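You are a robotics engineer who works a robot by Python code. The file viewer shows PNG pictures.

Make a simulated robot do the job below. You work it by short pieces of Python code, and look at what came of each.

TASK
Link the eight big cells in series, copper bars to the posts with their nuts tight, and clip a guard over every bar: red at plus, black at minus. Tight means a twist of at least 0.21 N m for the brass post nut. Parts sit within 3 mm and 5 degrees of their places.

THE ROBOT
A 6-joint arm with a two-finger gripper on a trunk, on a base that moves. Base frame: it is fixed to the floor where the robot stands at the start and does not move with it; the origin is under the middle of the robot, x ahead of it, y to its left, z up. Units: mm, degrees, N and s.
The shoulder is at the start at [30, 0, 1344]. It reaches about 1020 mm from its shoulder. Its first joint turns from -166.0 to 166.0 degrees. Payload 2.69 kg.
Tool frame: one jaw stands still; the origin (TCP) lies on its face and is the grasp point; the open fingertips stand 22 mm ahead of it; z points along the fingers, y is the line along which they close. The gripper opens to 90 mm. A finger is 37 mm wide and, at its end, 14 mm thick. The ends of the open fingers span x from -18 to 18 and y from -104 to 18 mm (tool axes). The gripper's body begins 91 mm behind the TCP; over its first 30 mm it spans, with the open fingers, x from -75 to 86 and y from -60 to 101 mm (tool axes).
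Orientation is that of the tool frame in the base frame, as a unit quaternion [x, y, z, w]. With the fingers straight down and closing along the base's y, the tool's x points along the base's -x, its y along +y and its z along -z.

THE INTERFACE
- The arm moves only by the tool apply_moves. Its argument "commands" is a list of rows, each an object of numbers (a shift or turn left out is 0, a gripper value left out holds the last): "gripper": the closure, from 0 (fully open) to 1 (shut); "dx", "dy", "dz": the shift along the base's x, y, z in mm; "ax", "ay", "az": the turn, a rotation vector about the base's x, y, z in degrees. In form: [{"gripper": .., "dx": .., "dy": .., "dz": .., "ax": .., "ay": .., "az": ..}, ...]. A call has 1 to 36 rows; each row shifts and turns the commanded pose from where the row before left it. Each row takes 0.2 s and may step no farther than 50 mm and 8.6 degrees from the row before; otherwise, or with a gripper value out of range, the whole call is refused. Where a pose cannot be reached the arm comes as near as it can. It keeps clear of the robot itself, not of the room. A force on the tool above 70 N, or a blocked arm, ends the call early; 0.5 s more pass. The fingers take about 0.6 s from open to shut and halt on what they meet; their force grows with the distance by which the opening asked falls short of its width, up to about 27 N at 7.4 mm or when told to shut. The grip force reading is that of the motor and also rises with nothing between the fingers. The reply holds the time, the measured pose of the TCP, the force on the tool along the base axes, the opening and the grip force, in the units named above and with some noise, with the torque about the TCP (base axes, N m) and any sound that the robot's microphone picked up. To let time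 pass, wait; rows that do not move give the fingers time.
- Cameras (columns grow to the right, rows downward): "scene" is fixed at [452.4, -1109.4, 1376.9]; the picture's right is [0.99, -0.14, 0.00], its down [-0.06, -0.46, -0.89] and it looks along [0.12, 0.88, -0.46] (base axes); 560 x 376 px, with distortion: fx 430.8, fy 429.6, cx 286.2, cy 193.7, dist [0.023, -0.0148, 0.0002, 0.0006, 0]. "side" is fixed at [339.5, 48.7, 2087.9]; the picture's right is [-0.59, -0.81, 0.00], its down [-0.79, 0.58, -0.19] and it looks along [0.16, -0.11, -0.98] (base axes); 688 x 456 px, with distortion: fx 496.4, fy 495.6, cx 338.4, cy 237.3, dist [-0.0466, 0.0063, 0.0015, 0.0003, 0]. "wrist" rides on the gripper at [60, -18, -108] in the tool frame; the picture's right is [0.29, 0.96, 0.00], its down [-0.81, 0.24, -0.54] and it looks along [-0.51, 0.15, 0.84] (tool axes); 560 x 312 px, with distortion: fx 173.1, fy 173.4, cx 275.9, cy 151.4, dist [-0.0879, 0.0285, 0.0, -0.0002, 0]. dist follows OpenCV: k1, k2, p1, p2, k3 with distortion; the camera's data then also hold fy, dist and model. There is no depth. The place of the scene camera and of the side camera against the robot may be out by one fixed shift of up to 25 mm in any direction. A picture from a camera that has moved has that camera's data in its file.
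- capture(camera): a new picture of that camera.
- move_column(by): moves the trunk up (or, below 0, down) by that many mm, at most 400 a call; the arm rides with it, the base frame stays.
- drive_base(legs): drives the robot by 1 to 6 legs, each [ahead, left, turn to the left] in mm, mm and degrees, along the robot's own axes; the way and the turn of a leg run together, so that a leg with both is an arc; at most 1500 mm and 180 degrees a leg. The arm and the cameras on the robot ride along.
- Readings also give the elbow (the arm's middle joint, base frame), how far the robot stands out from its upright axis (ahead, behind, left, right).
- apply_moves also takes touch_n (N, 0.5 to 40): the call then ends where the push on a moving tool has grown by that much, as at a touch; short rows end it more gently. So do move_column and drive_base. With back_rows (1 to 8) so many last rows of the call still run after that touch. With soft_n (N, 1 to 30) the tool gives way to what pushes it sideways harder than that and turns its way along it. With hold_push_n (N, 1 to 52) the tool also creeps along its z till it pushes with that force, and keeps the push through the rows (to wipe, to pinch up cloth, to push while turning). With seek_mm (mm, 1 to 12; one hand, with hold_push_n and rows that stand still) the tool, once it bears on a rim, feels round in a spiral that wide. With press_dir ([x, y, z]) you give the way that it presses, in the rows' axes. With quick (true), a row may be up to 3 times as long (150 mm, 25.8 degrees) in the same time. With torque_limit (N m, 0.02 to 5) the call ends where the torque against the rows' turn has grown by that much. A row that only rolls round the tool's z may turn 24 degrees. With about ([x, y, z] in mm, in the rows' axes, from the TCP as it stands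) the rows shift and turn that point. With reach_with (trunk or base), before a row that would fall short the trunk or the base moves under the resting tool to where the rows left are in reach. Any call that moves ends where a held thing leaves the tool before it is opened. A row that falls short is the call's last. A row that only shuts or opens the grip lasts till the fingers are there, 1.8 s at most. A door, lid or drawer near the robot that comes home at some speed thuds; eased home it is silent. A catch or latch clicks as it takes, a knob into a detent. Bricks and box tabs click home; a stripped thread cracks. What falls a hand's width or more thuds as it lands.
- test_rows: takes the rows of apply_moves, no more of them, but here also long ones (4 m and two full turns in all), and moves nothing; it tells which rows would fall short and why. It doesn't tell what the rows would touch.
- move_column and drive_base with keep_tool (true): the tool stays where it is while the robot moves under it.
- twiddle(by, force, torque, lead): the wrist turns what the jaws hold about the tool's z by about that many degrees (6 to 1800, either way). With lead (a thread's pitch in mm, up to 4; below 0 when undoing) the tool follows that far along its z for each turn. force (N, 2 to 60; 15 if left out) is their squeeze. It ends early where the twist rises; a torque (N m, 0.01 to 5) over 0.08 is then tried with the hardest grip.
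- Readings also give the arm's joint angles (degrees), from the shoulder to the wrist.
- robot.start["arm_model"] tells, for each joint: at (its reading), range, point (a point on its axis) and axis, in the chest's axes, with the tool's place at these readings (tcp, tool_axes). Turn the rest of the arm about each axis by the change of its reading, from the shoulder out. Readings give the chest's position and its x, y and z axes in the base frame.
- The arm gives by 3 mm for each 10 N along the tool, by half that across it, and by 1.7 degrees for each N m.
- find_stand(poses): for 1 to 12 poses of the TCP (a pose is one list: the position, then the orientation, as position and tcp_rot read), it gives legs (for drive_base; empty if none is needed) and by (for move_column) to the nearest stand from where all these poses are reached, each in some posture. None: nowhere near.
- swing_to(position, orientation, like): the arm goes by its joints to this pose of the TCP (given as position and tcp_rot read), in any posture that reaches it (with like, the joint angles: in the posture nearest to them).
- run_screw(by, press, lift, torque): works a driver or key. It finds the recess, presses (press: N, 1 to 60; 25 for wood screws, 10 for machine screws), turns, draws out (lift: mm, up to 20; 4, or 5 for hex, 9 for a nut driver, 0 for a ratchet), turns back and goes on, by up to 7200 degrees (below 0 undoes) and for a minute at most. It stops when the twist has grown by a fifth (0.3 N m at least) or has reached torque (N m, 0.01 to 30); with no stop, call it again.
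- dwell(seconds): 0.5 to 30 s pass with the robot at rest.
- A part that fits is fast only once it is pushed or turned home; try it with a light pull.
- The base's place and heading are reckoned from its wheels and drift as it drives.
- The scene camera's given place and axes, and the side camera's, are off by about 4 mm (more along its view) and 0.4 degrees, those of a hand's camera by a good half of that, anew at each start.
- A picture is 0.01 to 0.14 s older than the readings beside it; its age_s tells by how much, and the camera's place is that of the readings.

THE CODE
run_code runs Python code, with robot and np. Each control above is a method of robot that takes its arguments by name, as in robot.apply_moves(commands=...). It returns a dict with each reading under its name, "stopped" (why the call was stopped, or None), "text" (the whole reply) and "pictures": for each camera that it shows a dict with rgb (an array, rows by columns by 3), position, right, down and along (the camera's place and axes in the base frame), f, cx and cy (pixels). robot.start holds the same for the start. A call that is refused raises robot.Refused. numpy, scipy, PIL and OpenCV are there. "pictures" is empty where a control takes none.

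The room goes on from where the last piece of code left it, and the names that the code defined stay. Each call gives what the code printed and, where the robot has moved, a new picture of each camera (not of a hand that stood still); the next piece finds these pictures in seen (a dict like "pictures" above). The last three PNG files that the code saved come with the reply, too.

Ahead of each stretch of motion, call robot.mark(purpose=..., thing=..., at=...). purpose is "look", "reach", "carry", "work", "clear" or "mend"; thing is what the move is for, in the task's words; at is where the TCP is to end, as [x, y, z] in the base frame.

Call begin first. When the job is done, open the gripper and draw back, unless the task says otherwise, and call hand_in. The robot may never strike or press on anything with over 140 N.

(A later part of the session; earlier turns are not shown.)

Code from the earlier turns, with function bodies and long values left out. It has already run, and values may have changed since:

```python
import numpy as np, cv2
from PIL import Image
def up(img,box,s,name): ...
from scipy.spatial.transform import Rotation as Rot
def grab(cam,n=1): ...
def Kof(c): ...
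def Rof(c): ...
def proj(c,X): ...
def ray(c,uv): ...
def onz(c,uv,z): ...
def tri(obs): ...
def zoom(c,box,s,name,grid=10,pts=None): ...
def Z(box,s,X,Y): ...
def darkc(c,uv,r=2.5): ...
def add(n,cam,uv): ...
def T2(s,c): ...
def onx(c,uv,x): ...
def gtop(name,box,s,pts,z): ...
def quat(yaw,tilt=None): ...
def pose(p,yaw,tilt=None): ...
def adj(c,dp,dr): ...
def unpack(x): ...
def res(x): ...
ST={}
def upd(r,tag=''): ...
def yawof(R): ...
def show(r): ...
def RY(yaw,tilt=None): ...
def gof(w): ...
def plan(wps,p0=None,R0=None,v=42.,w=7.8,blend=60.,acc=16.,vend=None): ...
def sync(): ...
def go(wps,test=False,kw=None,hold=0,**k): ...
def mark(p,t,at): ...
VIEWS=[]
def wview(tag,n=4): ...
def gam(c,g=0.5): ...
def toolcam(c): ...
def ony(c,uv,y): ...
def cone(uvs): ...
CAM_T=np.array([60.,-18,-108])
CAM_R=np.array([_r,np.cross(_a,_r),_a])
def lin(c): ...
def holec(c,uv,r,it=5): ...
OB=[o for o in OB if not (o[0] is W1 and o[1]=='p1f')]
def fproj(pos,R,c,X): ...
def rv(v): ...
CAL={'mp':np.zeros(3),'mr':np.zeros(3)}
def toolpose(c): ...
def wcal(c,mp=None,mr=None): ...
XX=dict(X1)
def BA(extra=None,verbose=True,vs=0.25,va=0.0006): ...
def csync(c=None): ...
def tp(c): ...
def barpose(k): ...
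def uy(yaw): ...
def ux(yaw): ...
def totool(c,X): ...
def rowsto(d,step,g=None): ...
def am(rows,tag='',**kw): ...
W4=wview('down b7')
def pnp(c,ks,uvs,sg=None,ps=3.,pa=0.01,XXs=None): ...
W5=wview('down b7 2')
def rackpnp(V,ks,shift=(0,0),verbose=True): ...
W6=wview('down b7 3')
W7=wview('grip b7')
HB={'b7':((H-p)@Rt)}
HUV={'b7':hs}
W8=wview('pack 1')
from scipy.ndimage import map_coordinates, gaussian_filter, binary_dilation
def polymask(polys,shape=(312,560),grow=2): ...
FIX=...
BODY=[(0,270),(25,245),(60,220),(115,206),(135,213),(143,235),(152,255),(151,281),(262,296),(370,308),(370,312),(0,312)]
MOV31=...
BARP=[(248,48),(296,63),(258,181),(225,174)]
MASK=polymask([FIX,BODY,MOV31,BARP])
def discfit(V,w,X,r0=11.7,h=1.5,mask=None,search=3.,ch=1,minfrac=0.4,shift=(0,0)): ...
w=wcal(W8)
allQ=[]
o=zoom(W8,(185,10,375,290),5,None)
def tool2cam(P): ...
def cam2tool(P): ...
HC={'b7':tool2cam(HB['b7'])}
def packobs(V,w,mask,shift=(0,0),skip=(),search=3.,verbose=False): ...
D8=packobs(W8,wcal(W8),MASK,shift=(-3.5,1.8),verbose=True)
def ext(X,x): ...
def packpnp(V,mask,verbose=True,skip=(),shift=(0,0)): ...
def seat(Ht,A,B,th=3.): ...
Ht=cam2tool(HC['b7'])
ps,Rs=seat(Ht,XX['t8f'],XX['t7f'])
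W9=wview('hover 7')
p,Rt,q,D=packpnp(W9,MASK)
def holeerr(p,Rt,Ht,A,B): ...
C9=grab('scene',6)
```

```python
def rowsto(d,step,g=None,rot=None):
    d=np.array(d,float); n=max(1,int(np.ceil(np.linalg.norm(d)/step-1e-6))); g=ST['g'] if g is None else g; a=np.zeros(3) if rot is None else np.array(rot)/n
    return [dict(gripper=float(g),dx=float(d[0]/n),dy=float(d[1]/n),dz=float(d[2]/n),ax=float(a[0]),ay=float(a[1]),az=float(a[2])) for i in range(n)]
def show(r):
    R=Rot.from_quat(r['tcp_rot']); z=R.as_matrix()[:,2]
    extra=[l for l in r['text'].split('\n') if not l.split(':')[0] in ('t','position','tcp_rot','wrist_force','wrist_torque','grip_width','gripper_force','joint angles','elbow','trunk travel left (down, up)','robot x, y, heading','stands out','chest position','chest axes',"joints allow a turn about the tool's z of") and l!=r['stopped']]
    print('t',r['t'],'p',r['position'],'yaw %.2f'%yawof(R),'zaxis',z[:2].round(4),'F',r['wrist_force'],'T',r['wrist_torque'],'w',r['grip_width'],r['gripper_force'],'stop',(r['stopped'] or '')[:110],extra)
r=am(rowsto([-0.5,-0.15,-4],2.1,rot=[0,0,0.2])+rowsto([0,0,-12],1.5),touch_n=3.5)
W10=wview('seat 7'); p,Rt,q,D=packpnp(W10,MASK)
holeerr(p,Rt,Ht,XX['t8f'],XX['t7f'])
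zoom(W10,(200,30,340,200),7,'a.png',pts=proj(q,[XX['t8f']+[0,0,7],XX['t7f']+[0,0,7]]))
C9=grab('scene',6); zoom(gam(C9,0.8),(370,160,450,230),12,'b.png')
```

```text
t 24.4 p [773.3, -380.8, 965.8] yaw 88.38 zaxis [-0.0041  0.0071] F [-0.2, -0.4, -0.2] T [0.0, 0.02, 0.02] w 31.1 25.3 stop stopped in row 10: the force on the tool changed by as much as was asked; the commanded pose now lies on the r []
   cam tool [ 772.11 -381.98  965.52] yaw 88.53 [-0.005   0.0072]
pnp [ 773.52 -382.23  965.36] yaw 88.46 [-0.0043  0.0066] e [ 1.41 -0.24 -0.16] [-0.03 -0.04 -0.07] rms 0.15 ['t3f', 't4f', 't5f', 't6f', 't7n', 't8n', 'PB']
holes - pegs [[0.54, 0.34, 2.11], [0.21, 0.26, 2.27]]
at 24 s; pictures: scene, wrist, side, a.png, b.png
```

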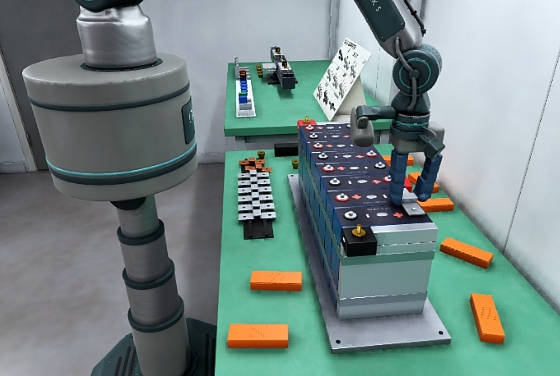

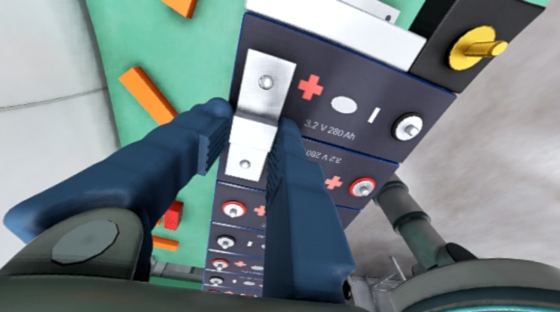

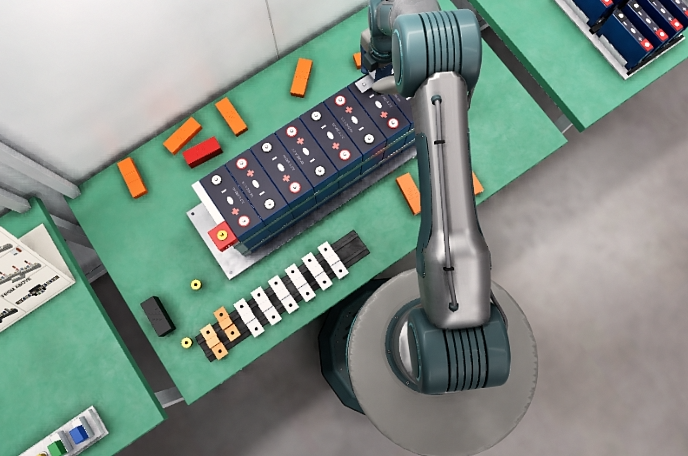

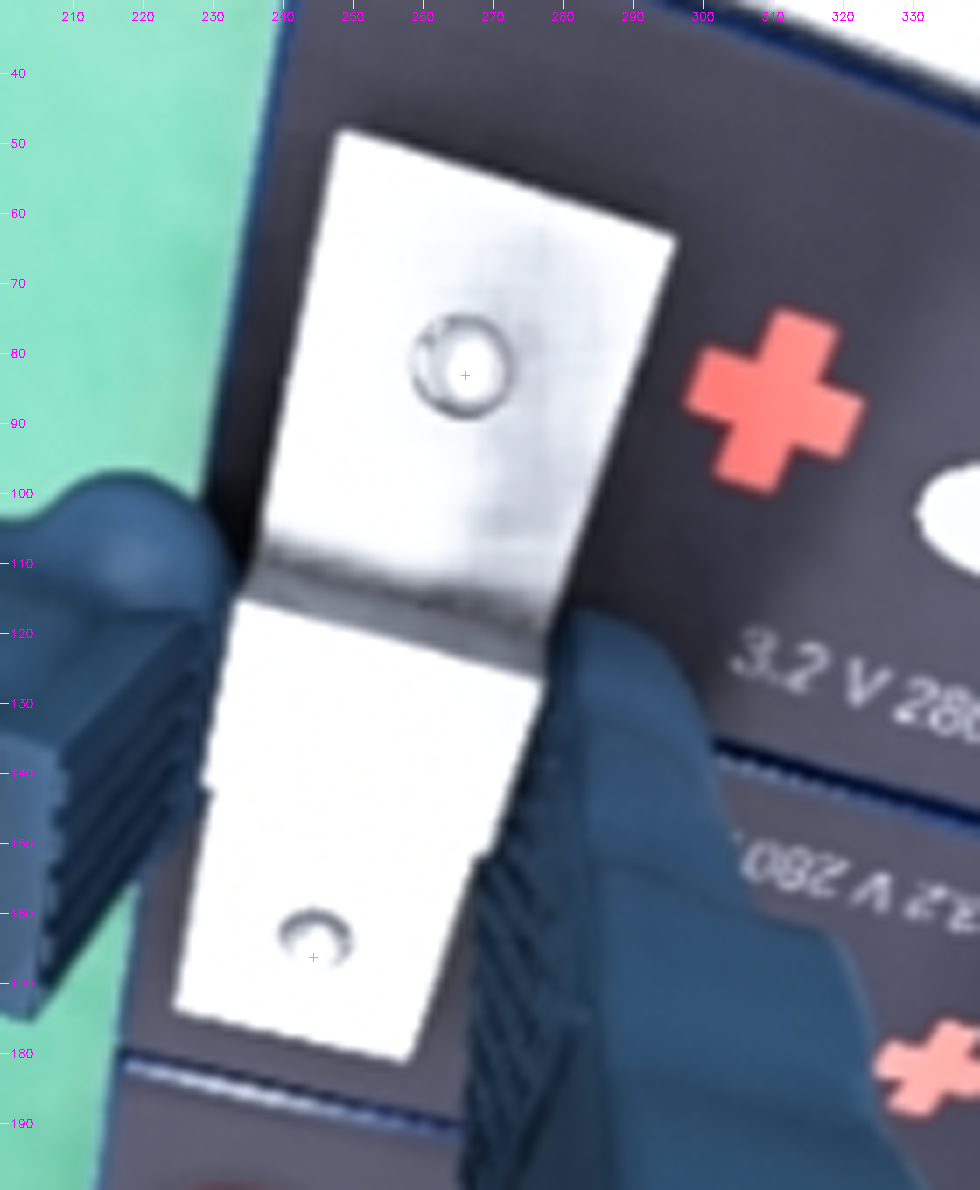

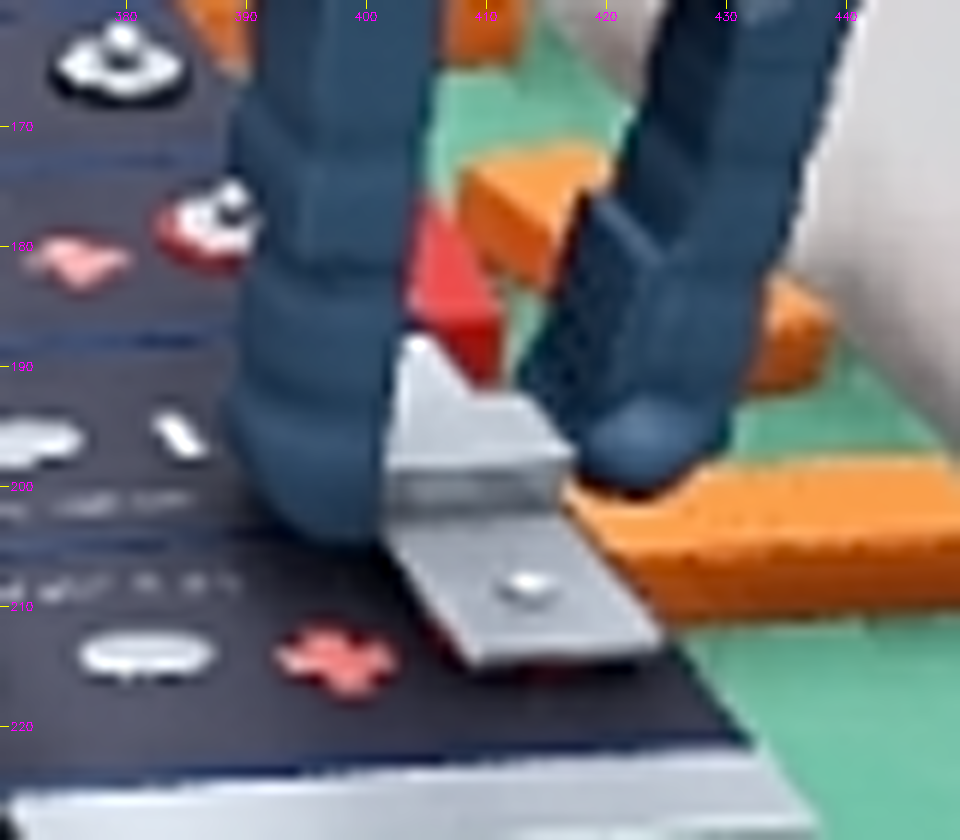

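```python
PK_YAW=np.degrees(np.arctan2(*(XX['t1n']-XX['t8n'])[[1,0]]))-90; PK_C=(XX['t1n']+XX['t8f'])/2; print(PK_YAW,PK_C)
def boxpts(lo,hi,n=4):
    g=np.array(np.meshgrid(*[np.linspace(a,b,n) for a,b in zip(lo,hi)])).reshape(3,-1).T; return g
def toolpts(wd,held=None):
    P=[boxpts((-18,0,-40),(18,17,22),3),boxpts((-18,0,-95),(18,27,-40),3),boxpts((-22,-wd-20,-20),(22,-wd,16),3),boxpts((-16,-max(75,wd+5),-95),(16,-40,-60),3),
       boxpts((-42,-68,-150),(30,35,-91),3),boxpts((30,-38,-135),(88,5,-90),3),boxpts((-82,50,-170),(10,105,-91),3),boxpts((-50,-50,-290),(50,50,-150),3)]
    if held is not None: P.append(boxpts(*held,n=4))
    return np.vstack(P)
ENV={'top':960.,'wallx':1100.}
def sdbox(P,c,h,yaw):
    Q=(P-c)@Rot.from_euler('z',yaw,degrees=True).as_matrix(); d=np.abs(Q)-h
    return np.linalg.norm(np.maximum(d,0),axis=1)+np.minimum(d.max(1),0)
def clearance(p,R,wd,held=None):
    P=p+R.apply(toolpts(wd,held)); off=ENV.get('off',np.zeros(3)); P0=P-off
    o={'pack':sdbox(P0,np.r_[PK_C[:2],(ENV['top']+720)/2],np.array([89,305,(ENV['top']-720)/2]),PK_YAW).min()}
    o['posts']=min(sdbox(P0,np.r_[XX[k][:2],(ENV['top']+12+900)/2],np.array([25,25,(ENV['top']+12-900)/2]),PK_YAW).min() for k in('PB','PR'))
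    o['wall']=(ENV['wallx']+0.027*P0[:,1]-P0[:,0]).min()
    ch=np.array(ST['r']['chest position']); m=(P[:,2]>ch[2]-470)&(P[:,2]<ch[2]-150)
    o['drum']=(np.linalg.norm(P[m,:2]-ch[:2],axis=1)-188).min() if m.any() else 999
    return o
def checkpath(wps,held=None,skip0=0,skip1=0,**k):
    rows,_,_,_=plan(wps,**k); p=ST['cp'].copy(); R=ST['cR']; best={}
    for i,rw in enumerate(rows):
        p=p+[rw['dx'],rw['dy'],rw['dz']]; R=Rot.from_rotvec([rw['ax'],rw['ay'],rw['az']],degrees=True)*R
        if i<skip0 or i>=len(rows)-skip1: continue
        for a,b in clearance(p,R,90*(1-rw['gripper']),held).items():
            if a not in best or b<best[a][0]: best[a]=(round(float(b),1),i)
    t=[robot.test_rows(commands=rows[:36])['text']]
    print('path',len(rows),best,t); return min(v[0] for v in best.values()),t[0]
BARBOX=((-53,-32,7),(53,0,21))
def release(w=43,back=2.5,up=3.):
    y=ST['cR'].as_matrix()[:,1]*back
    rows=[dict(gripper=gof(w)),dict(gripper=gof(w),dx=float(y[0]*.6),dy=float(y[1]*.6),dz=0.),dict(gripper=gof(w),dx=float(y[0]*.4),dy=float(y[1]*.4),dz=float(up))]
    ST['cp']=ST['cp']+[y[0],y[1],up]; ST['g']=gof(w); return rows
def go(wps,test=False,kw=None,hold=0,pre=(),post=(),**k):
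    rows,p,R,g=plan(wps,**k); rows=list(pre)+rows+list(post)+[dict(gripper=float(g))]*hold
    for i in range(0,len(rows),36):
        r=upd(robot.apply_moves(commands=rows[i:i+36],**(kw or {})),'go')
        if r['stopped']: break
    ST['g']=g
    if r['stopped']: sync()
    else: ST['cp']=np.array(p); ST['cR']=R
    show(r); print('   rows',len(rows),'err',(ST['p']-p).round(1),(ST['R']*R.inv()).as_rotvec(degrees=True).round(2))
    return r
def setpose(p,Rt): ST['cp']=np.array(p,float); ST['cR']=Rot.from_matrix(Rt)
RACK=['b6','b5','b4','b3','b2','b1','c2','c1']
def gapto(k):
    i=RACK.index(k)
    if i+1>=len(RACK): return 99.
    c,yw=barpose(k); return (barpose(RACK[i+1])[0]-c)@uy(yw)-32
def pregrasp(k):
    c,yw=barpose(k); cl=min(3.3,(gapto(k)-15.5)/2); pg=c+(15.7+cl)*uy(yw); pg[2]=c[2]+17.0
    return pg,yw,cl
def to_rack(k,pre=(),h=27):
    pg,yw,cl=pregrasp(k); p0=ST['cp'].copy()
    mid=np.array([555,pg[1]+0.3*(p0[1]-pg[1]),1050.])
    wp=[(p0+[-5,0,65],None),(mid,RY(35)),(pg+[0,0,130],RY(yw)),(pg+[0,0,h],RY(yw))]
    bl=[45,110,80]
    m,t=checkpath(wp,skip0=3,blend=bl); assert m>10 and 'every row' in t
    return go(wp,pre=pre,blend=bl)
setpose(p,Rt)
mark('clear','link bar',ST['cp']+[-3,0,3])
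r=am(release())
mark('reach','link bar',pregrasp('b6')[0])
r=to_rack('b6')
V=wview('pre b6')
def rackks(k): 
    i=RACK.index(k); return [a+b for a in RACK[i:i+4] for b in 'nf' if not(a==(RACK+[''])[i+1] and b=='f') and a+b!='c2f']
p,Rt,q,uv=rackpnp(V,rackks('b6'))
print(((np.array([XX['b6n'],XX['b6f']])-p)@Rt).round(2),pregrasp('b6'),gapto('b6'))
zoom(gam(V,0.7),(150,10,400,200),5.5,'a.png',pts=list(uv.values()))
S=grab('side',4); zoom(S,(320,40,460,150),9,'b.png')
```

```text
-1.7585095534598167 [ 733.95606638 -165.65887014  945.75277006]
t 25.7 p [769.7, -381.8, 969.5] yaw 88.38 zaxis [-0.0041  0.01  ] F [-0.2, -0.6, 0.0] T [-0.01, -0.01, 0.01] w 43.5 0.1 stop  []
   cam tool [ 770.15 -382.1   969.14] yaw 88.45 [-0.0045  0.0077]
path 19 {'pack': (54.6, 3), 'posts': (76.4, 17), 'wall': (282.3, 3), 'drum': (39.5, 18)} ['every row is in reach']
t 30.6 p [510.3, -24.1, 782.5] yaw -1.60 zaxis [-0.004   0.0001] F [-1.0, -0.2, -0.9] T [0.03, -0.01, 0.02] w 43.5 0.0 stop  []
   rows 19 err [ 1.2 -0.6  1.2] [0.   0.23 0.2 ]
pnp [508.18 -23.   781.89] yaw -1.73 [-0.0002  0.0014] e [-0.16  0.13  0.03] [-0.15 -0.09  0.04] rms 0.04
[[ 34.98 -18.84  44.58]
 [-36.8  -18.94  44.56]] (array([509.08846429, -23.49873536, 754.29892275]), np.float64(-1.799346622832483), np.float64(2.6634515776227516)) 20.826903155245503
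at 31 s; pictures: scene, wrist, side, a.png, b.png
```

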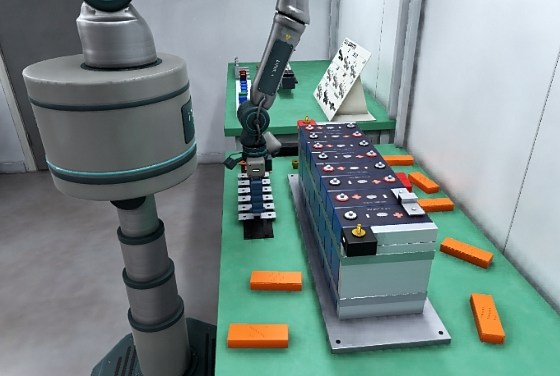

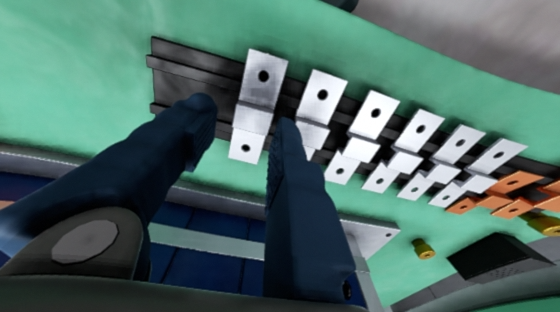

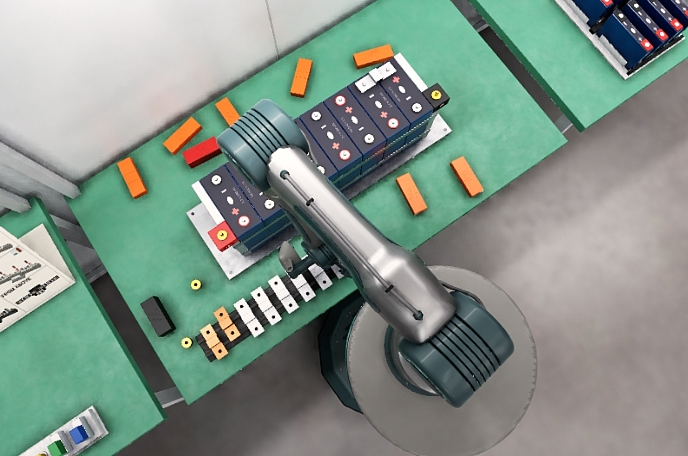

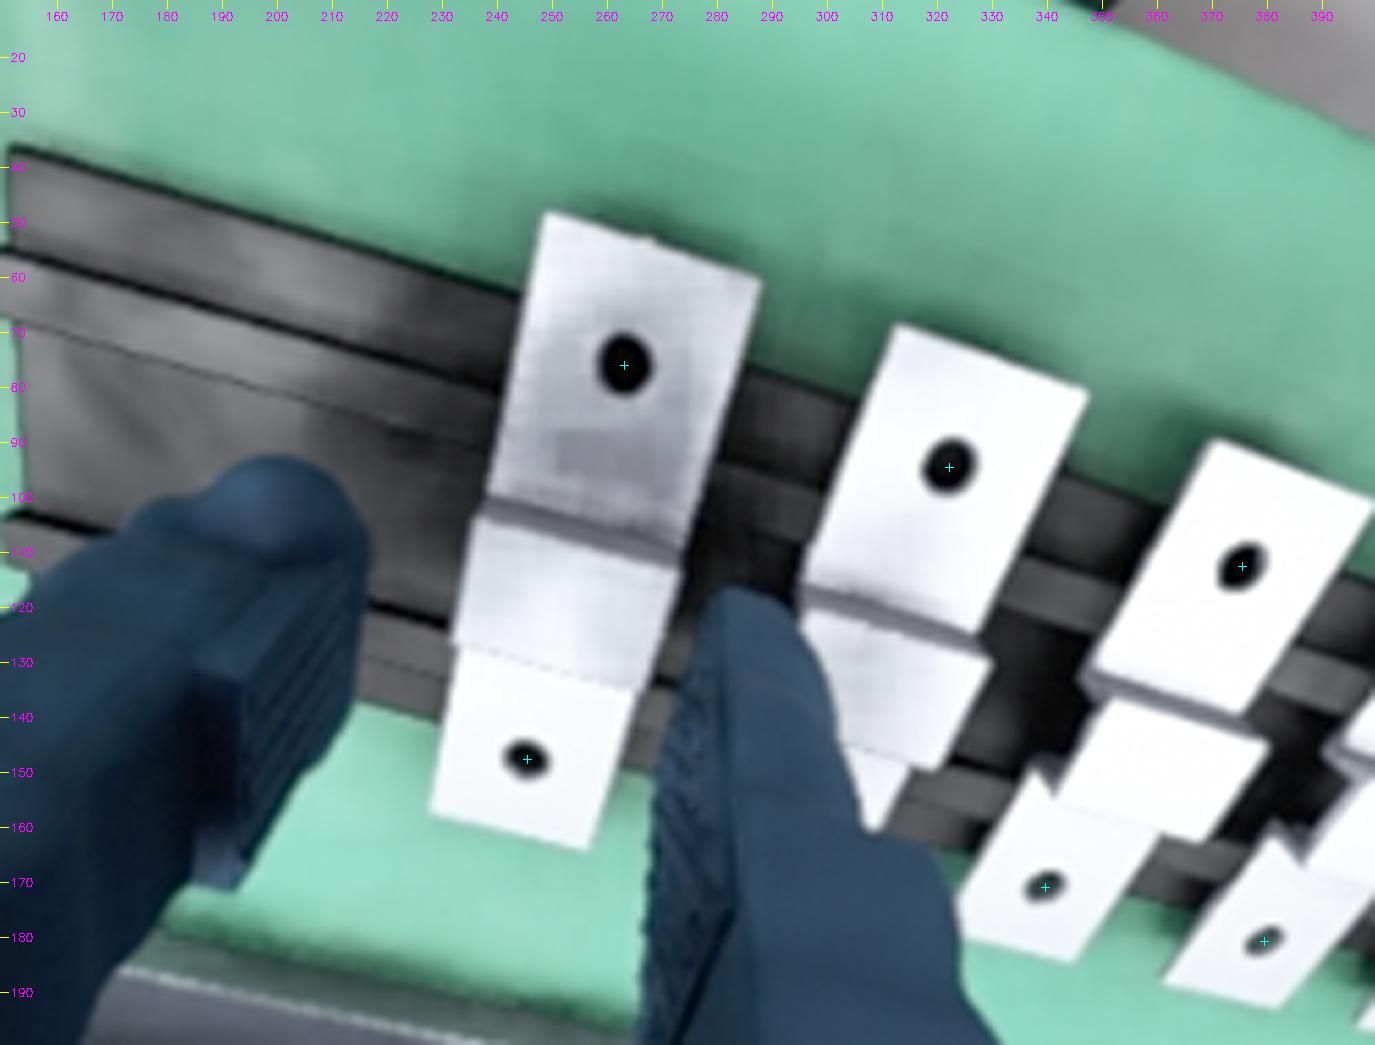

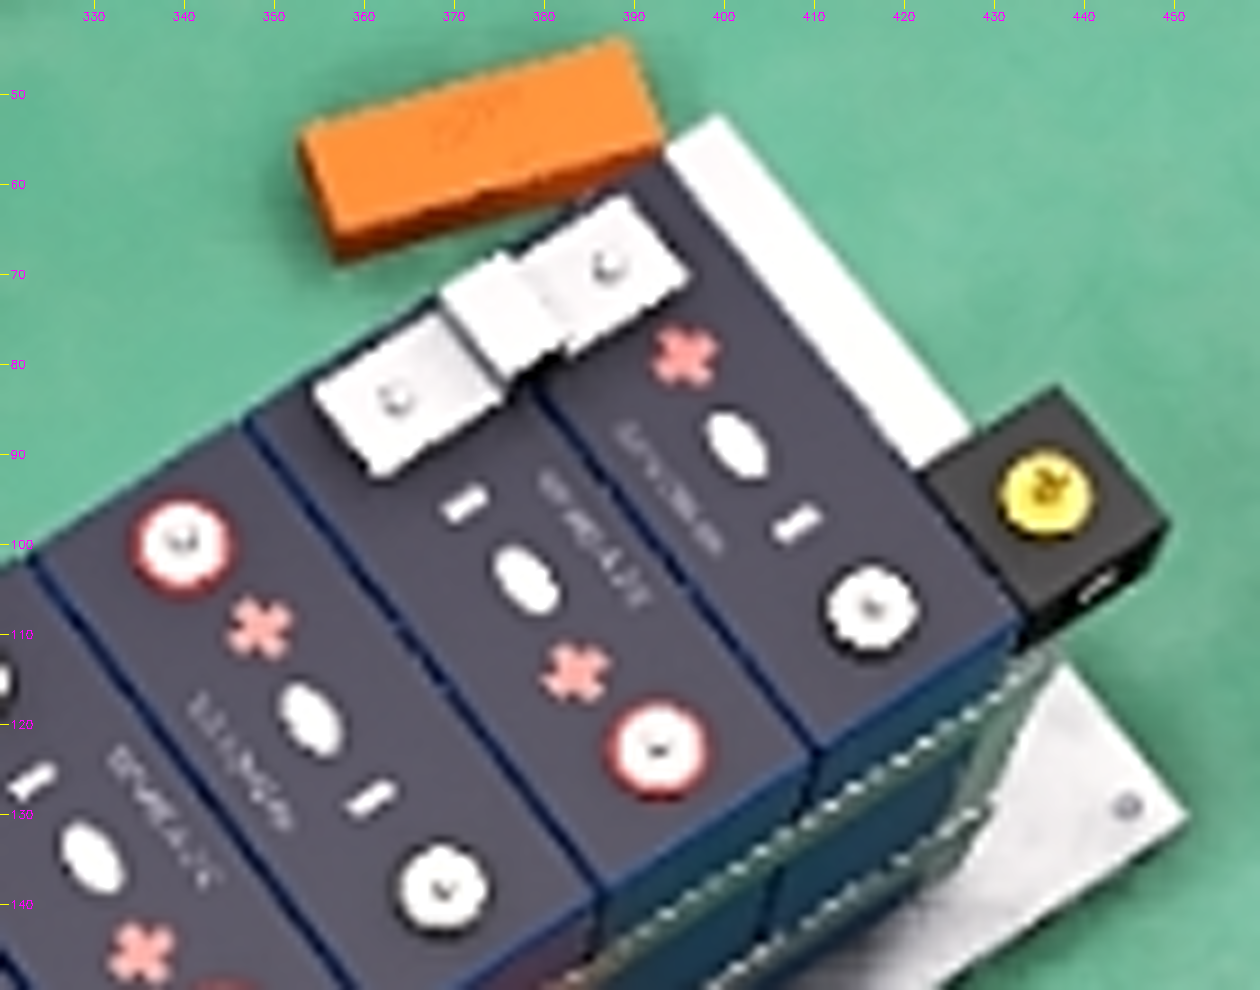

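```python
def rotto(R,R0=None): return (R*(R0 or ST['cR']).inv()).as_rotvec(degrees=True)
def pick(k,p,Rt):
    pg,yw,cl=pregrasp(k); setpose(p,Rt); d=pg-p
    rot=rotto(RY(yw)); rot=np.where(np.abs(rot)>0.25,rot,0)
    r=am(rowsto([d[0],d[1],-5],6,rot=rot)+rowsto([0,0,d[2]+5+4],5)+rowsto([0,0,-4.3],1.5),touch_n=4)
    if abs(ST['cp'][2]-pg[2])>2.5: print('NOT DOWN'); return None
    y=-uy(yw)*(cl-1.0); up=0.3 if r['stopped'] else 0.
    r=am([dict(gripper=gof(37),dx=y[0]*.6,dy=y[1]*.6,dz=up),dict(gripper=gof(32),dx=y[0]*.4,dy=y[1]*.4),dict(gripper=gof(22)),dict(gripper=gof(22))])
    V=wview('grip '+k); ks=[a for a in rackks(k) if a[:2]!=k]
    p,Rt,q,uv=rackpnp(V,ks); c,_=barpose(k); L=np.linalg.norm(XX[k+'n']-XX[k+'f'])/2
    hs=[holec(V,proj(q,p+Rt@np.array([x,-15.7,17.2]))[0],7.8)[0] for x in (L,-L)]
    H=onz(q,hs,c[2]); Ht=(H-p)@Rt; print('in hand',Ht.round(2).tolist(),np.round(hs,2).tolist(),'span %.2f'%np.linalg.norm(H[0]-H[1])); HUV[k]=hs; HC[k]=tool2cam(Ht); setpose(p,Rt)
    zoom(gam(V,0.7),(170,20,350,200),5,'a.png',pts=hs)
    return Ht
LINK={'b7':('t8f','t7f'),'b6':('t7n','t6n'),'b5':('t6f','t5f'),'b4':('t5n','t4n'),'b3':('t4f','t3f'),'b2':('t3n','t2n'),'b1':('t2f','t1f')}
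DONE=['t8f','t7f']
def carry(k,Ht,hov=14):
    A,B=[XX[a] for a in LINK[k]]; ps,Rs=seat(Ht,A,B,th=2.3); p0=ST['cp'].copy()
    mid=np.array([550,p0[1]+0.35*(ps[1]-p0[1]),1050.])
    wp=[(p0+[0,0,110],None),(mid,RY(50)),(ps+[0,0,65],Rs),(ps+[0,0,hov],Rs)]; bl=[70,90,45]
    m,t=checkpath(wp,held=BARBOX,skip1=3,blend=bl,acc=12); assert m>8 and 'every row' in t
    mark('carry','link bar',ps); r=go(wp,blend=bl,acc=12)
    V=wview('hover '+k); p,Rt,q,D=packpnp(V,MASK,skip=DONE); setpose(p,Rt)
    e=holeerr(p,Rt,Ht,A,B)
    zoom(V,(170,20,470,312),4,'b.png',pts=np.vstack([proj(q,[XX[a] for a in D]),proj(q,[A+[0,0,7],B+[0,0,7]])]))
    print('corners',barcorners(V).round(2).tolist())
    return V,p,Rt,q,e
def barcorners(V):
    g=np.float32(V['rgbf'].mean(2)); c=np.float32([[248,48],[296,63],[258,181],[225,174]]).reshape(-1,1,2)
    return cv2.cornerSubPix(g,c,(4,4),(-1,-1),(3,30,0.01)).reshape(-1,2)
Ht=pick('b6',p,Rt)
if Ht is not None and 29<ST['r']['grip_width']<33:
    print('corners',barcorners(VIEWS[-1]).round(2).tolist())
    V,p,Rt,q,e=carry('b6',Ht)
```

```text
t 33.2 p [509.7, -23.6, 754.2] yaw -1.60 zaxis [-0.004   0.0001] F [0.0, 0.0, 0.5] T [0.01, -0.03, 0.0] w 43.5 0.0 stop stopped in row 8: the force on the tool changed by as much as was asked; the commanded pose now lies on the ro []
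   cam tool [507.93 -21.52 754.43] yaw -1.70 [-0.0016  0.0016]
t 34.4 p [510.4, -25.4, 754.0] yaw -1.60 zaxis [-0.006   0.0001] F [0.1, 0.5, -0.4] T [-0.01, 0.02, -0.01] w 31.2 24.0 stop  ['mean force: [0.29, -0.03, -0.07]']
   cam tool [508.29 -25.74 754.68] yaw -1.71 [-0.0057  0.0015]
pnp [508.67 -24.83 754.45] yaw -1.67 [-0.0026  0.001 ] e [ 0.38  0.9  -0.23] [-0.03 -0.18  0.03] rms 0.05
in hand [[35.66, -15.7, 17.23], [-36.02, -15.63, 17.05]] [[265.22, 82.68], [244.62, 163.91]] span 71.69
corners [[248.3000030517578, 49.09000015258789], [296.1300048828125, 64.69000244140625], [257.3999938964844, 181.38999938964844], [224.57000732421875, 174.1199951171875]]
path 19 {'pack': (46.0, 15), 'posts': (77.3, 0), 'wall': (374.6, 15), 'drum': (39.9, 1)} ['every row is in reach']
t 39.2 p [654.7, -307.4, 978.4] yaw 87.73 zaxis [0. 0.] F [0.2, -0.1, -0.6] T [0.01, -0.01, -0.01] w 31.2 23.7 stop  []
   rows 19 err [ 2.2 -0.1 -0.8] [ 0.14 -0.01 -0.31]
pnp [ 654.31 -308.68  977.85] yaw 87.82 [-0.0004 -0.0012] e [ 1.08  0.53 -0.38] [ 0.02 -0.06  0.08] rms 0.12 ['t2f', 't2n', 't3n', 't4n', 't5n', 't6f']
holes - pegs [[1.68, -1.34, 14.88], [1.96, -1.53, 14.97]]
corners [[248.0500030517578, 48.900001525878906], [295.95001220703125, 64.61000061035156], [257.4800109863281, 181.6199951171875], [224.5500030517578, 175.58999633789062]]
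at 39 s; pictures: scene, wrist, side, a.png, b.png
```

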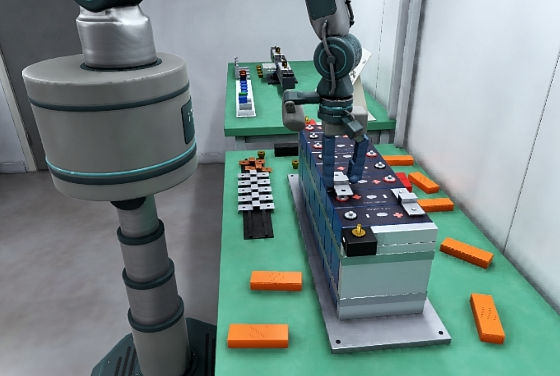

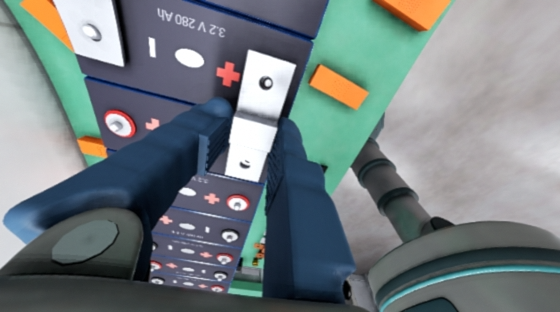

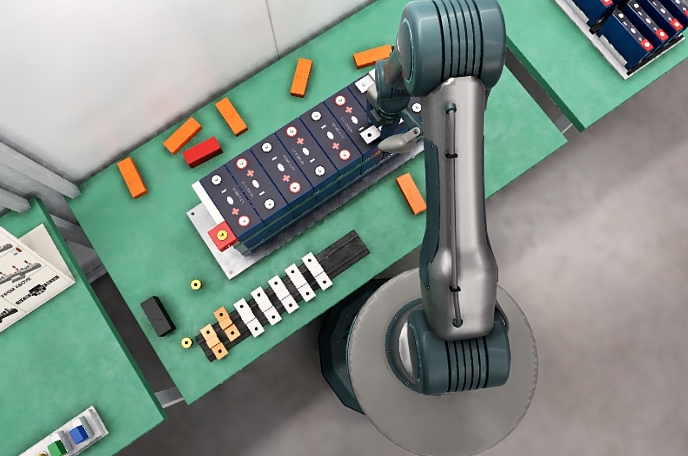

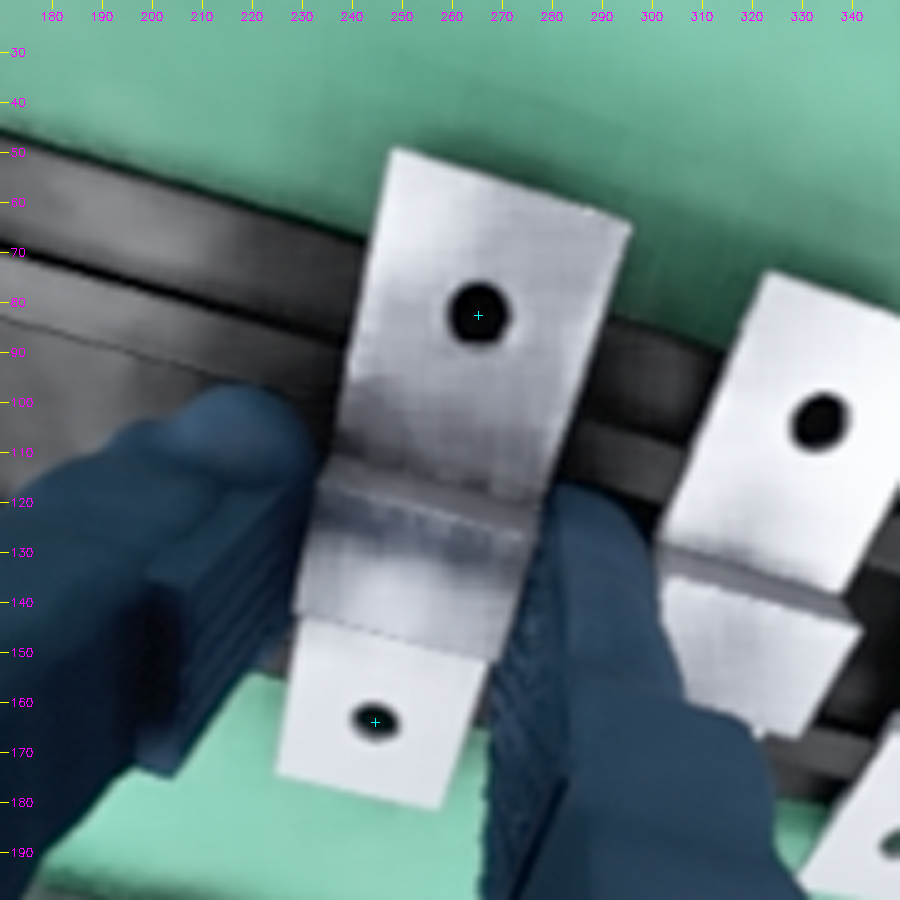

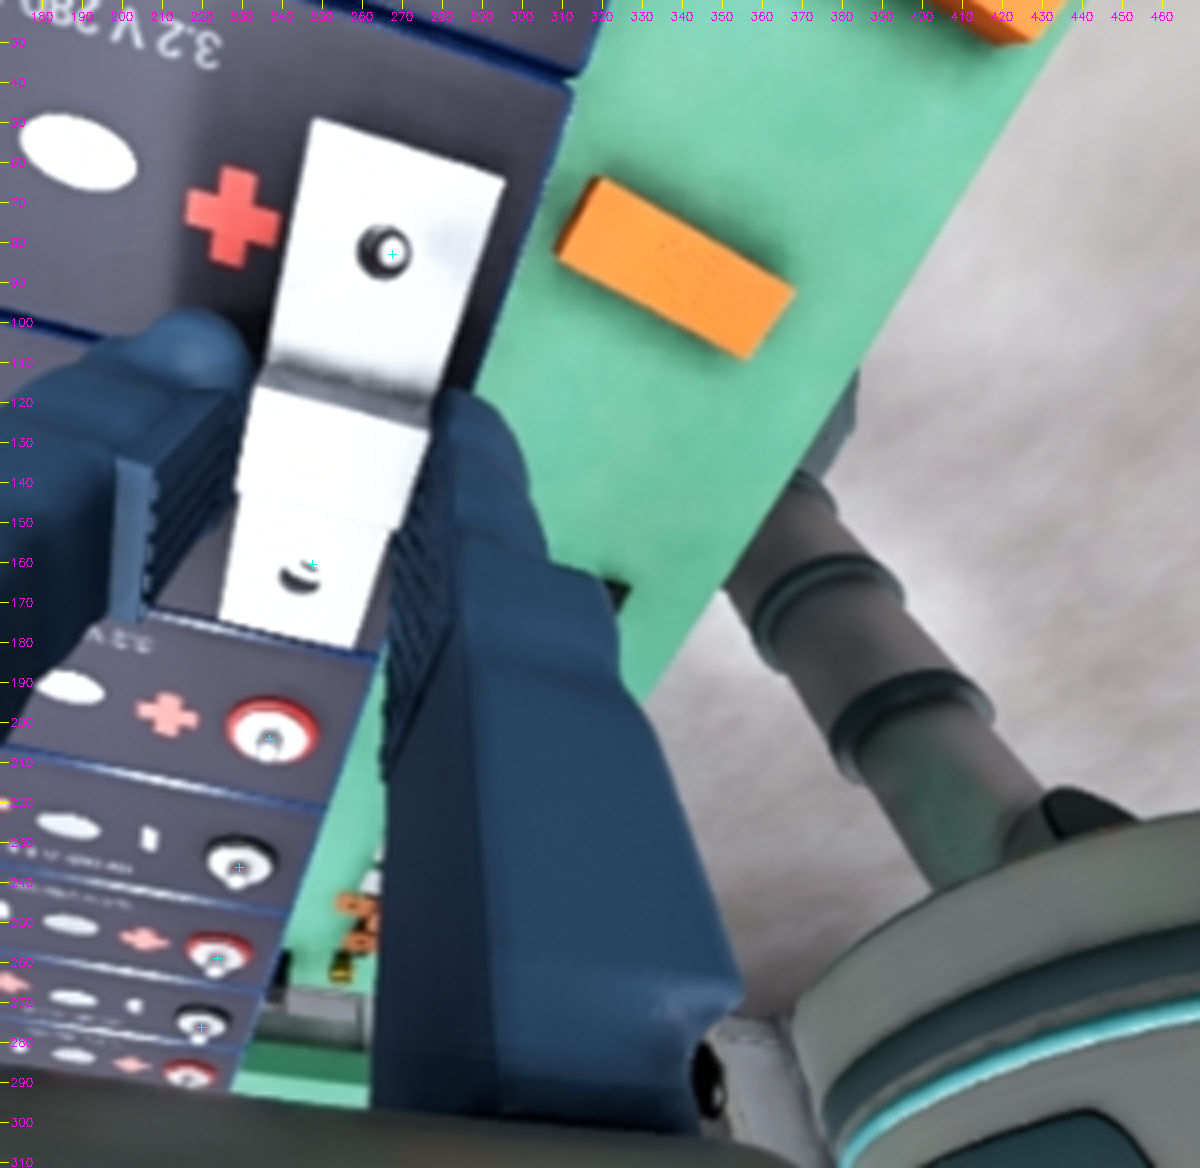

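```python
EX=(XX['t1f']-XX['t1n']+XX['t8f']-XX['t8n']); EX[2]=0; EX/=np.linalg.norm(EX); EY=np.cross([0,0,1.],EX)
def rectify(V,w,X,hx,hy,res=0.25,ex=None,ey=None):
    ex=EX if ex is None else ex; ey=EY if ey is None else ey
    a=np.arange(-hx,hx+1e-6,res); b=np.arange(-hy,hy+1e-6,res); A,B=np.meshgrid(a,b)
    uv=fproj(w['position'],Rof(w),w,X+A.reshape(-1,1)*ex+B.reshape(-1,1)*ey)
    im=np.stack([map_coordinates(V['rgbf'][:,:,c],[uv[:,1],uv[:,0]],order=1,cval=-1) for c in range(3)],1).reshape(A.shape+(3,))
    return im,A,B,uv
ZT=941.5
for i in range(1,9):
    c=(XX['t%dn'%i]+XX['t%df'%i])/2; c[2]=ZT; s=-1 if i%2 else 1
    XX['v%d'%i]=c; XX['x%d'%i]=c+s*33*EX; XX['m%d'%i]=c-s*28*EX
def markfit(V,w,k,mask):
    X=XX[k].copy(); hx,hy={'v':(15,11),'x':(13,13),'m':(6.5,11)}[k[0]]
    if (X-w['position'])@w['along']<40: return None
    for it in range(2):
        im,A,B,uv=rectify(V,w,X,hx,hy,0.5)
        if im.min()<0: return None
        if mask[uv[:,1].round().astype(int),uv[:,0].round().astype(int)].mean()>0.03: return None
        g=im[...,0]-im[...,1] if k[0]=='x' else im[...,1]
        bg=np.median(np.r_[g[0],g[-1],g[:,0],g[:,-1]]); top=np.percentile(g,97)
        if top-bg<35: return None
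        wt=np.clip((g-bg)/(top-bg)*2-0.5,0,1); X=X+(wt*A).sum()/wt.sum()*EX+(wt*B).sum()/wt.sum()*EY
    u=proj(w,[X,X+EX,X+EY]); sc=min(np.linalg.norm(u[1]-u[0]),np.linalg.norm(u[2]-u[0]))
    if sc<0.3: return None
    return dict(uv=u[0],X=X,area=wt.sum()*0.25,sg=0.12 if sc>0.5 else 0.2)
Vh=V
rowsA=[];PV=[]
for V_ in (W8,W9,W10,Vh):
    p_,Rt_,q_,D=packpnp(V_,MASK,skip=() if V_ is W8 else DONE,verbose=False); PV.append((V_,q_,D))
    for k in [k for k in XX if k[0] in 'vxm']:
        f=markfit(V_,q_,k,MASK)
        if f:
            c=XX['v'+k[1]]; s=-1 if int(k[1])%2 else 1; d=ray(q_,f['uv'])[0]; d=d/-d[2]
            print(V_['tag'],k,round(s*(f['X']-c)@EX,2),round((f['X']-c)@EY,2),'area',round(f['area']),'slope',round(s*d@EX,2),round(d@EY,2)); D[k]=f
zoom(Vh,(250,65,285,100),20,'a.png',grid=5,pts=proj(q,[XX['t7n']+[0,0,h] for h in(0,7)]))
```

```text
pack 1 x4 30.89 -4.15 area 257 slope 0.14 1.5
pack 1 v5 -0.21 0.57 area 221 slope 0.01 1.17
pack 1 m5 -28.2 -0.43 area 65 slope -0.12 1.17
hover 7 m5 -28.3 -0.63 area 65 slope 0.23 1.66
hover 7 v8 -0.44 -0.06 area 211 slope -0.43 0.17
hover 7 m8 -27.97 -0.11 area 56 slope -0.62 0.17
seat 7 m5 -28.43 -0.69 area 65 slope 0.26 1.84
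seat 7 v8 -0.45 -0.07 area 210 slope -0.48 0.18
seat 7 m8 -27.96 -0.05 area 56 slope -0.7 0.18
hover b6 m3 -28.12 -1.65 area 75 slope -0.62 2.18
hover b6 v4 0.01 0.54 area 227 slope 0.42 1.69
hover b6 m4 -28.26 -0.67 area 66 slope 0.23 1.68
hover b6 x5 30.2 3.59 area 235 slope -0.21 1.21
hover b6 v7 -0.08 0.03 area 209 slope -0.42 0.18
hover b6 m7 -27.67 -0.21 area 55 slope -0.61 0.18
at 39 s; pictures: a.png
```

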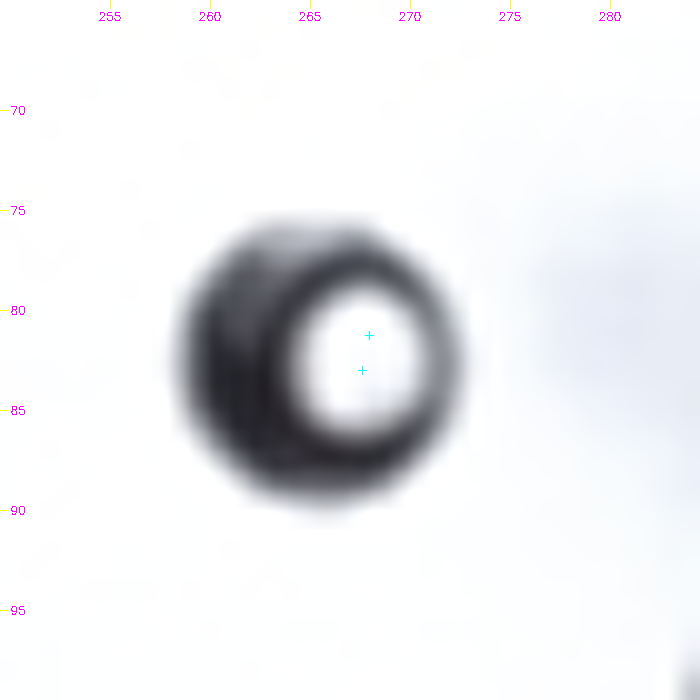

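```python
for i in range(1,9):
    c=(XX['t%dn'%i]+XX['t%df'%i])/2; s=-1 if i%2 else 1
    XX['v%d'%i]=np.r_[c[:2],941.9]; XX['x%d'%i]=np.r_[c[:2],941.1]+s*30.5*EX-s*3.6*EY; XX['m%d'%i]=np.r_[c[:2],941.1]-s*28.2*EX
def packpnp(V,mask,verbose=True,skip=(),shift=(0,0),w=None,marks='vm'):
    w=w or wcal(V)
    for it in range(2):
        D=packobs(V,w,mask,skip=skip,search=3. if it==0 else 1.5,shift=shift if it==0 else (0,0))
        for k in [k for k in XX if k[0] in marks and k not in skip]:
            f=markfit(V,w,k,mask)
            if f and 0.8<f['area']/{'v':212,'m':58,'x':230}[k[0]]<1.25: D[k]=f
        ks=list(D)
        for rep in range(4):
            p,Rt,w,e,rms=pnp(V,ks,[D[k]['uv'] for k in ks],[D[k]['sg'] for k in ks],ps=ENV.get('ps',1.2),pa=ENV.get('pa',0.0015))
            er=np.array([np.linalg.norm(proj(w,XX[k])[0]-D[k]['uv'])/D[k]['sg'] for k in ks])
            if er.max()<4 or len(ks)<4: break
            ks.pop(int(er.argmax()))
    if verbose: print('pnp',p.round(2),'yaw %.2f'%yawof(Rot.from_matrix(Rt)),Rt[:2,2].round(4),'e',e[:3].round(2),np.degrees(e[3:]).round(2),'rms %.2f'%rms,' '.join(ks))
    return p,Rt,w,{k:D[k] for k in ks}
def lower(k,Ht,p,Rt,tol=0.9):
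    A,B=[XX[a] for a in LINK[k]]
    for it in range(2):
        e=p+Ht@Rt.T-[A,B]; m=e.mean(0); dyaw=-np.degrees(np.cross((A-B)/np.linalg.norm(A-B),e[0]-e[1])[2]/np.linalg.norm(A-B))
        if np.abs(e[:,:2]).max()<tol or it==1: break
        am(rowsto([-m[0],-m[1],-(m[2]-11.5)],2.5,rot=[0,0,dyaw]))
        V=wview('hover2 '+k); p,Rt,q,D=packpnp(V,MASK,skip=DONE); holeerr(p,Rt,Ht,A,B)
    r=am(rowsto([-m[0]*.8,-m[1]*.8,-1.5],3,rot=[0,0,dyaw*.8])+rowsto([0,0,-(m[2]-1.5-2.2+1.8)],1.7),touch_n=3.5)
    V=wview('seat '+k); p,Rt,q,D=packpnp(V,MASK,skip=DONE); e=holeerr(p,Rt,Ht,A,B); setpose(p,Rt)
    print('corners',barcorners(V).round(1).tolist())
    zoom(V,(200,30,340,200),5,'c.png',pts=proj(q,[A+[0,0,6],B+[0,0,6]]))
    return e
p,Rt,q,D=packpnp(Vh,MASK,skip=DONE); holeerr(p,Rt,Ht,XX['t7n'],XX['t6n'])
e=lower('b6',Ht,p,Rt)
```

```text
pnp [ 654.44 -308.66  977.89] yaw 87.86 [-0.0006 -0.0015] e [ 1.21  0.54 -0.34] [ 0.   -0.04  0.11] rms 0.11 t2f t2n t3n t4n t5n t6f v4 m4 v7 m7
holes - pegs [[1.83, -1.32, 14.93], [2.06, -1.51, 15.0]]
t 40.0 p [651.7, -306.6, 976.0] yaw 87.73 zaxis [0. 0.] F [1.2, 0.0, -0.1] T [-0.02, 0.01, 0.01] w 31.2 24.7 stop  []
   cam tool [ 651.08 -305.69  975.91] yaw 87.77 [0.0012 0.0005]
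pnp [ 652.54 -306.85  974.83] yaw 87.88 [ 0.0009 -0.0002] e [ 1.46 -1.16 -1.08] [-0.04  0.02  0.11] rms 0.08 t2n t3n t4n t5n t6f v4 m4 v7 m7
holes - pegs [[-0.03, 0.53, 11.85], [0.17, 0.33, 12.01]]
t 42.1 p [651.3, -307.0, 966.2] yaw 88.22 zaxis [-0.0028  0.    ] F [-0.4, 1.4, 2.0] T [-0.08, -0.02, 0.01] w 31.2 24.4 stop stopped in row 7: the force on the tool changed by as much as was asked; the commanded pose now lies on the ro []
   cam tool [ 650.67 -307.05  966.13] yaw 88.23 [-0.0017 -0.0017]
pnp [ 652.36 -307.52  965.29] yaw 88.35 [-0.0019 -0.0014] e [ 1.68 -0.47 -0.83] [0.01 0.01 0.12] rms 0.10 t2n t3n t4n t5n t6f v4 m4 v7 m7
holes - pegs [[0.03, -0.05, 2.31], [-0.35, -0.22, 2.38]]
corners [[248.0, 48.79999923706055], [295.79998779296875, 64.5], [257.5, 181.60000610351562], [224.10000610351562, 174.1999969482422]]
at 42 s; pictures: scene, wrist, side, c.png
```

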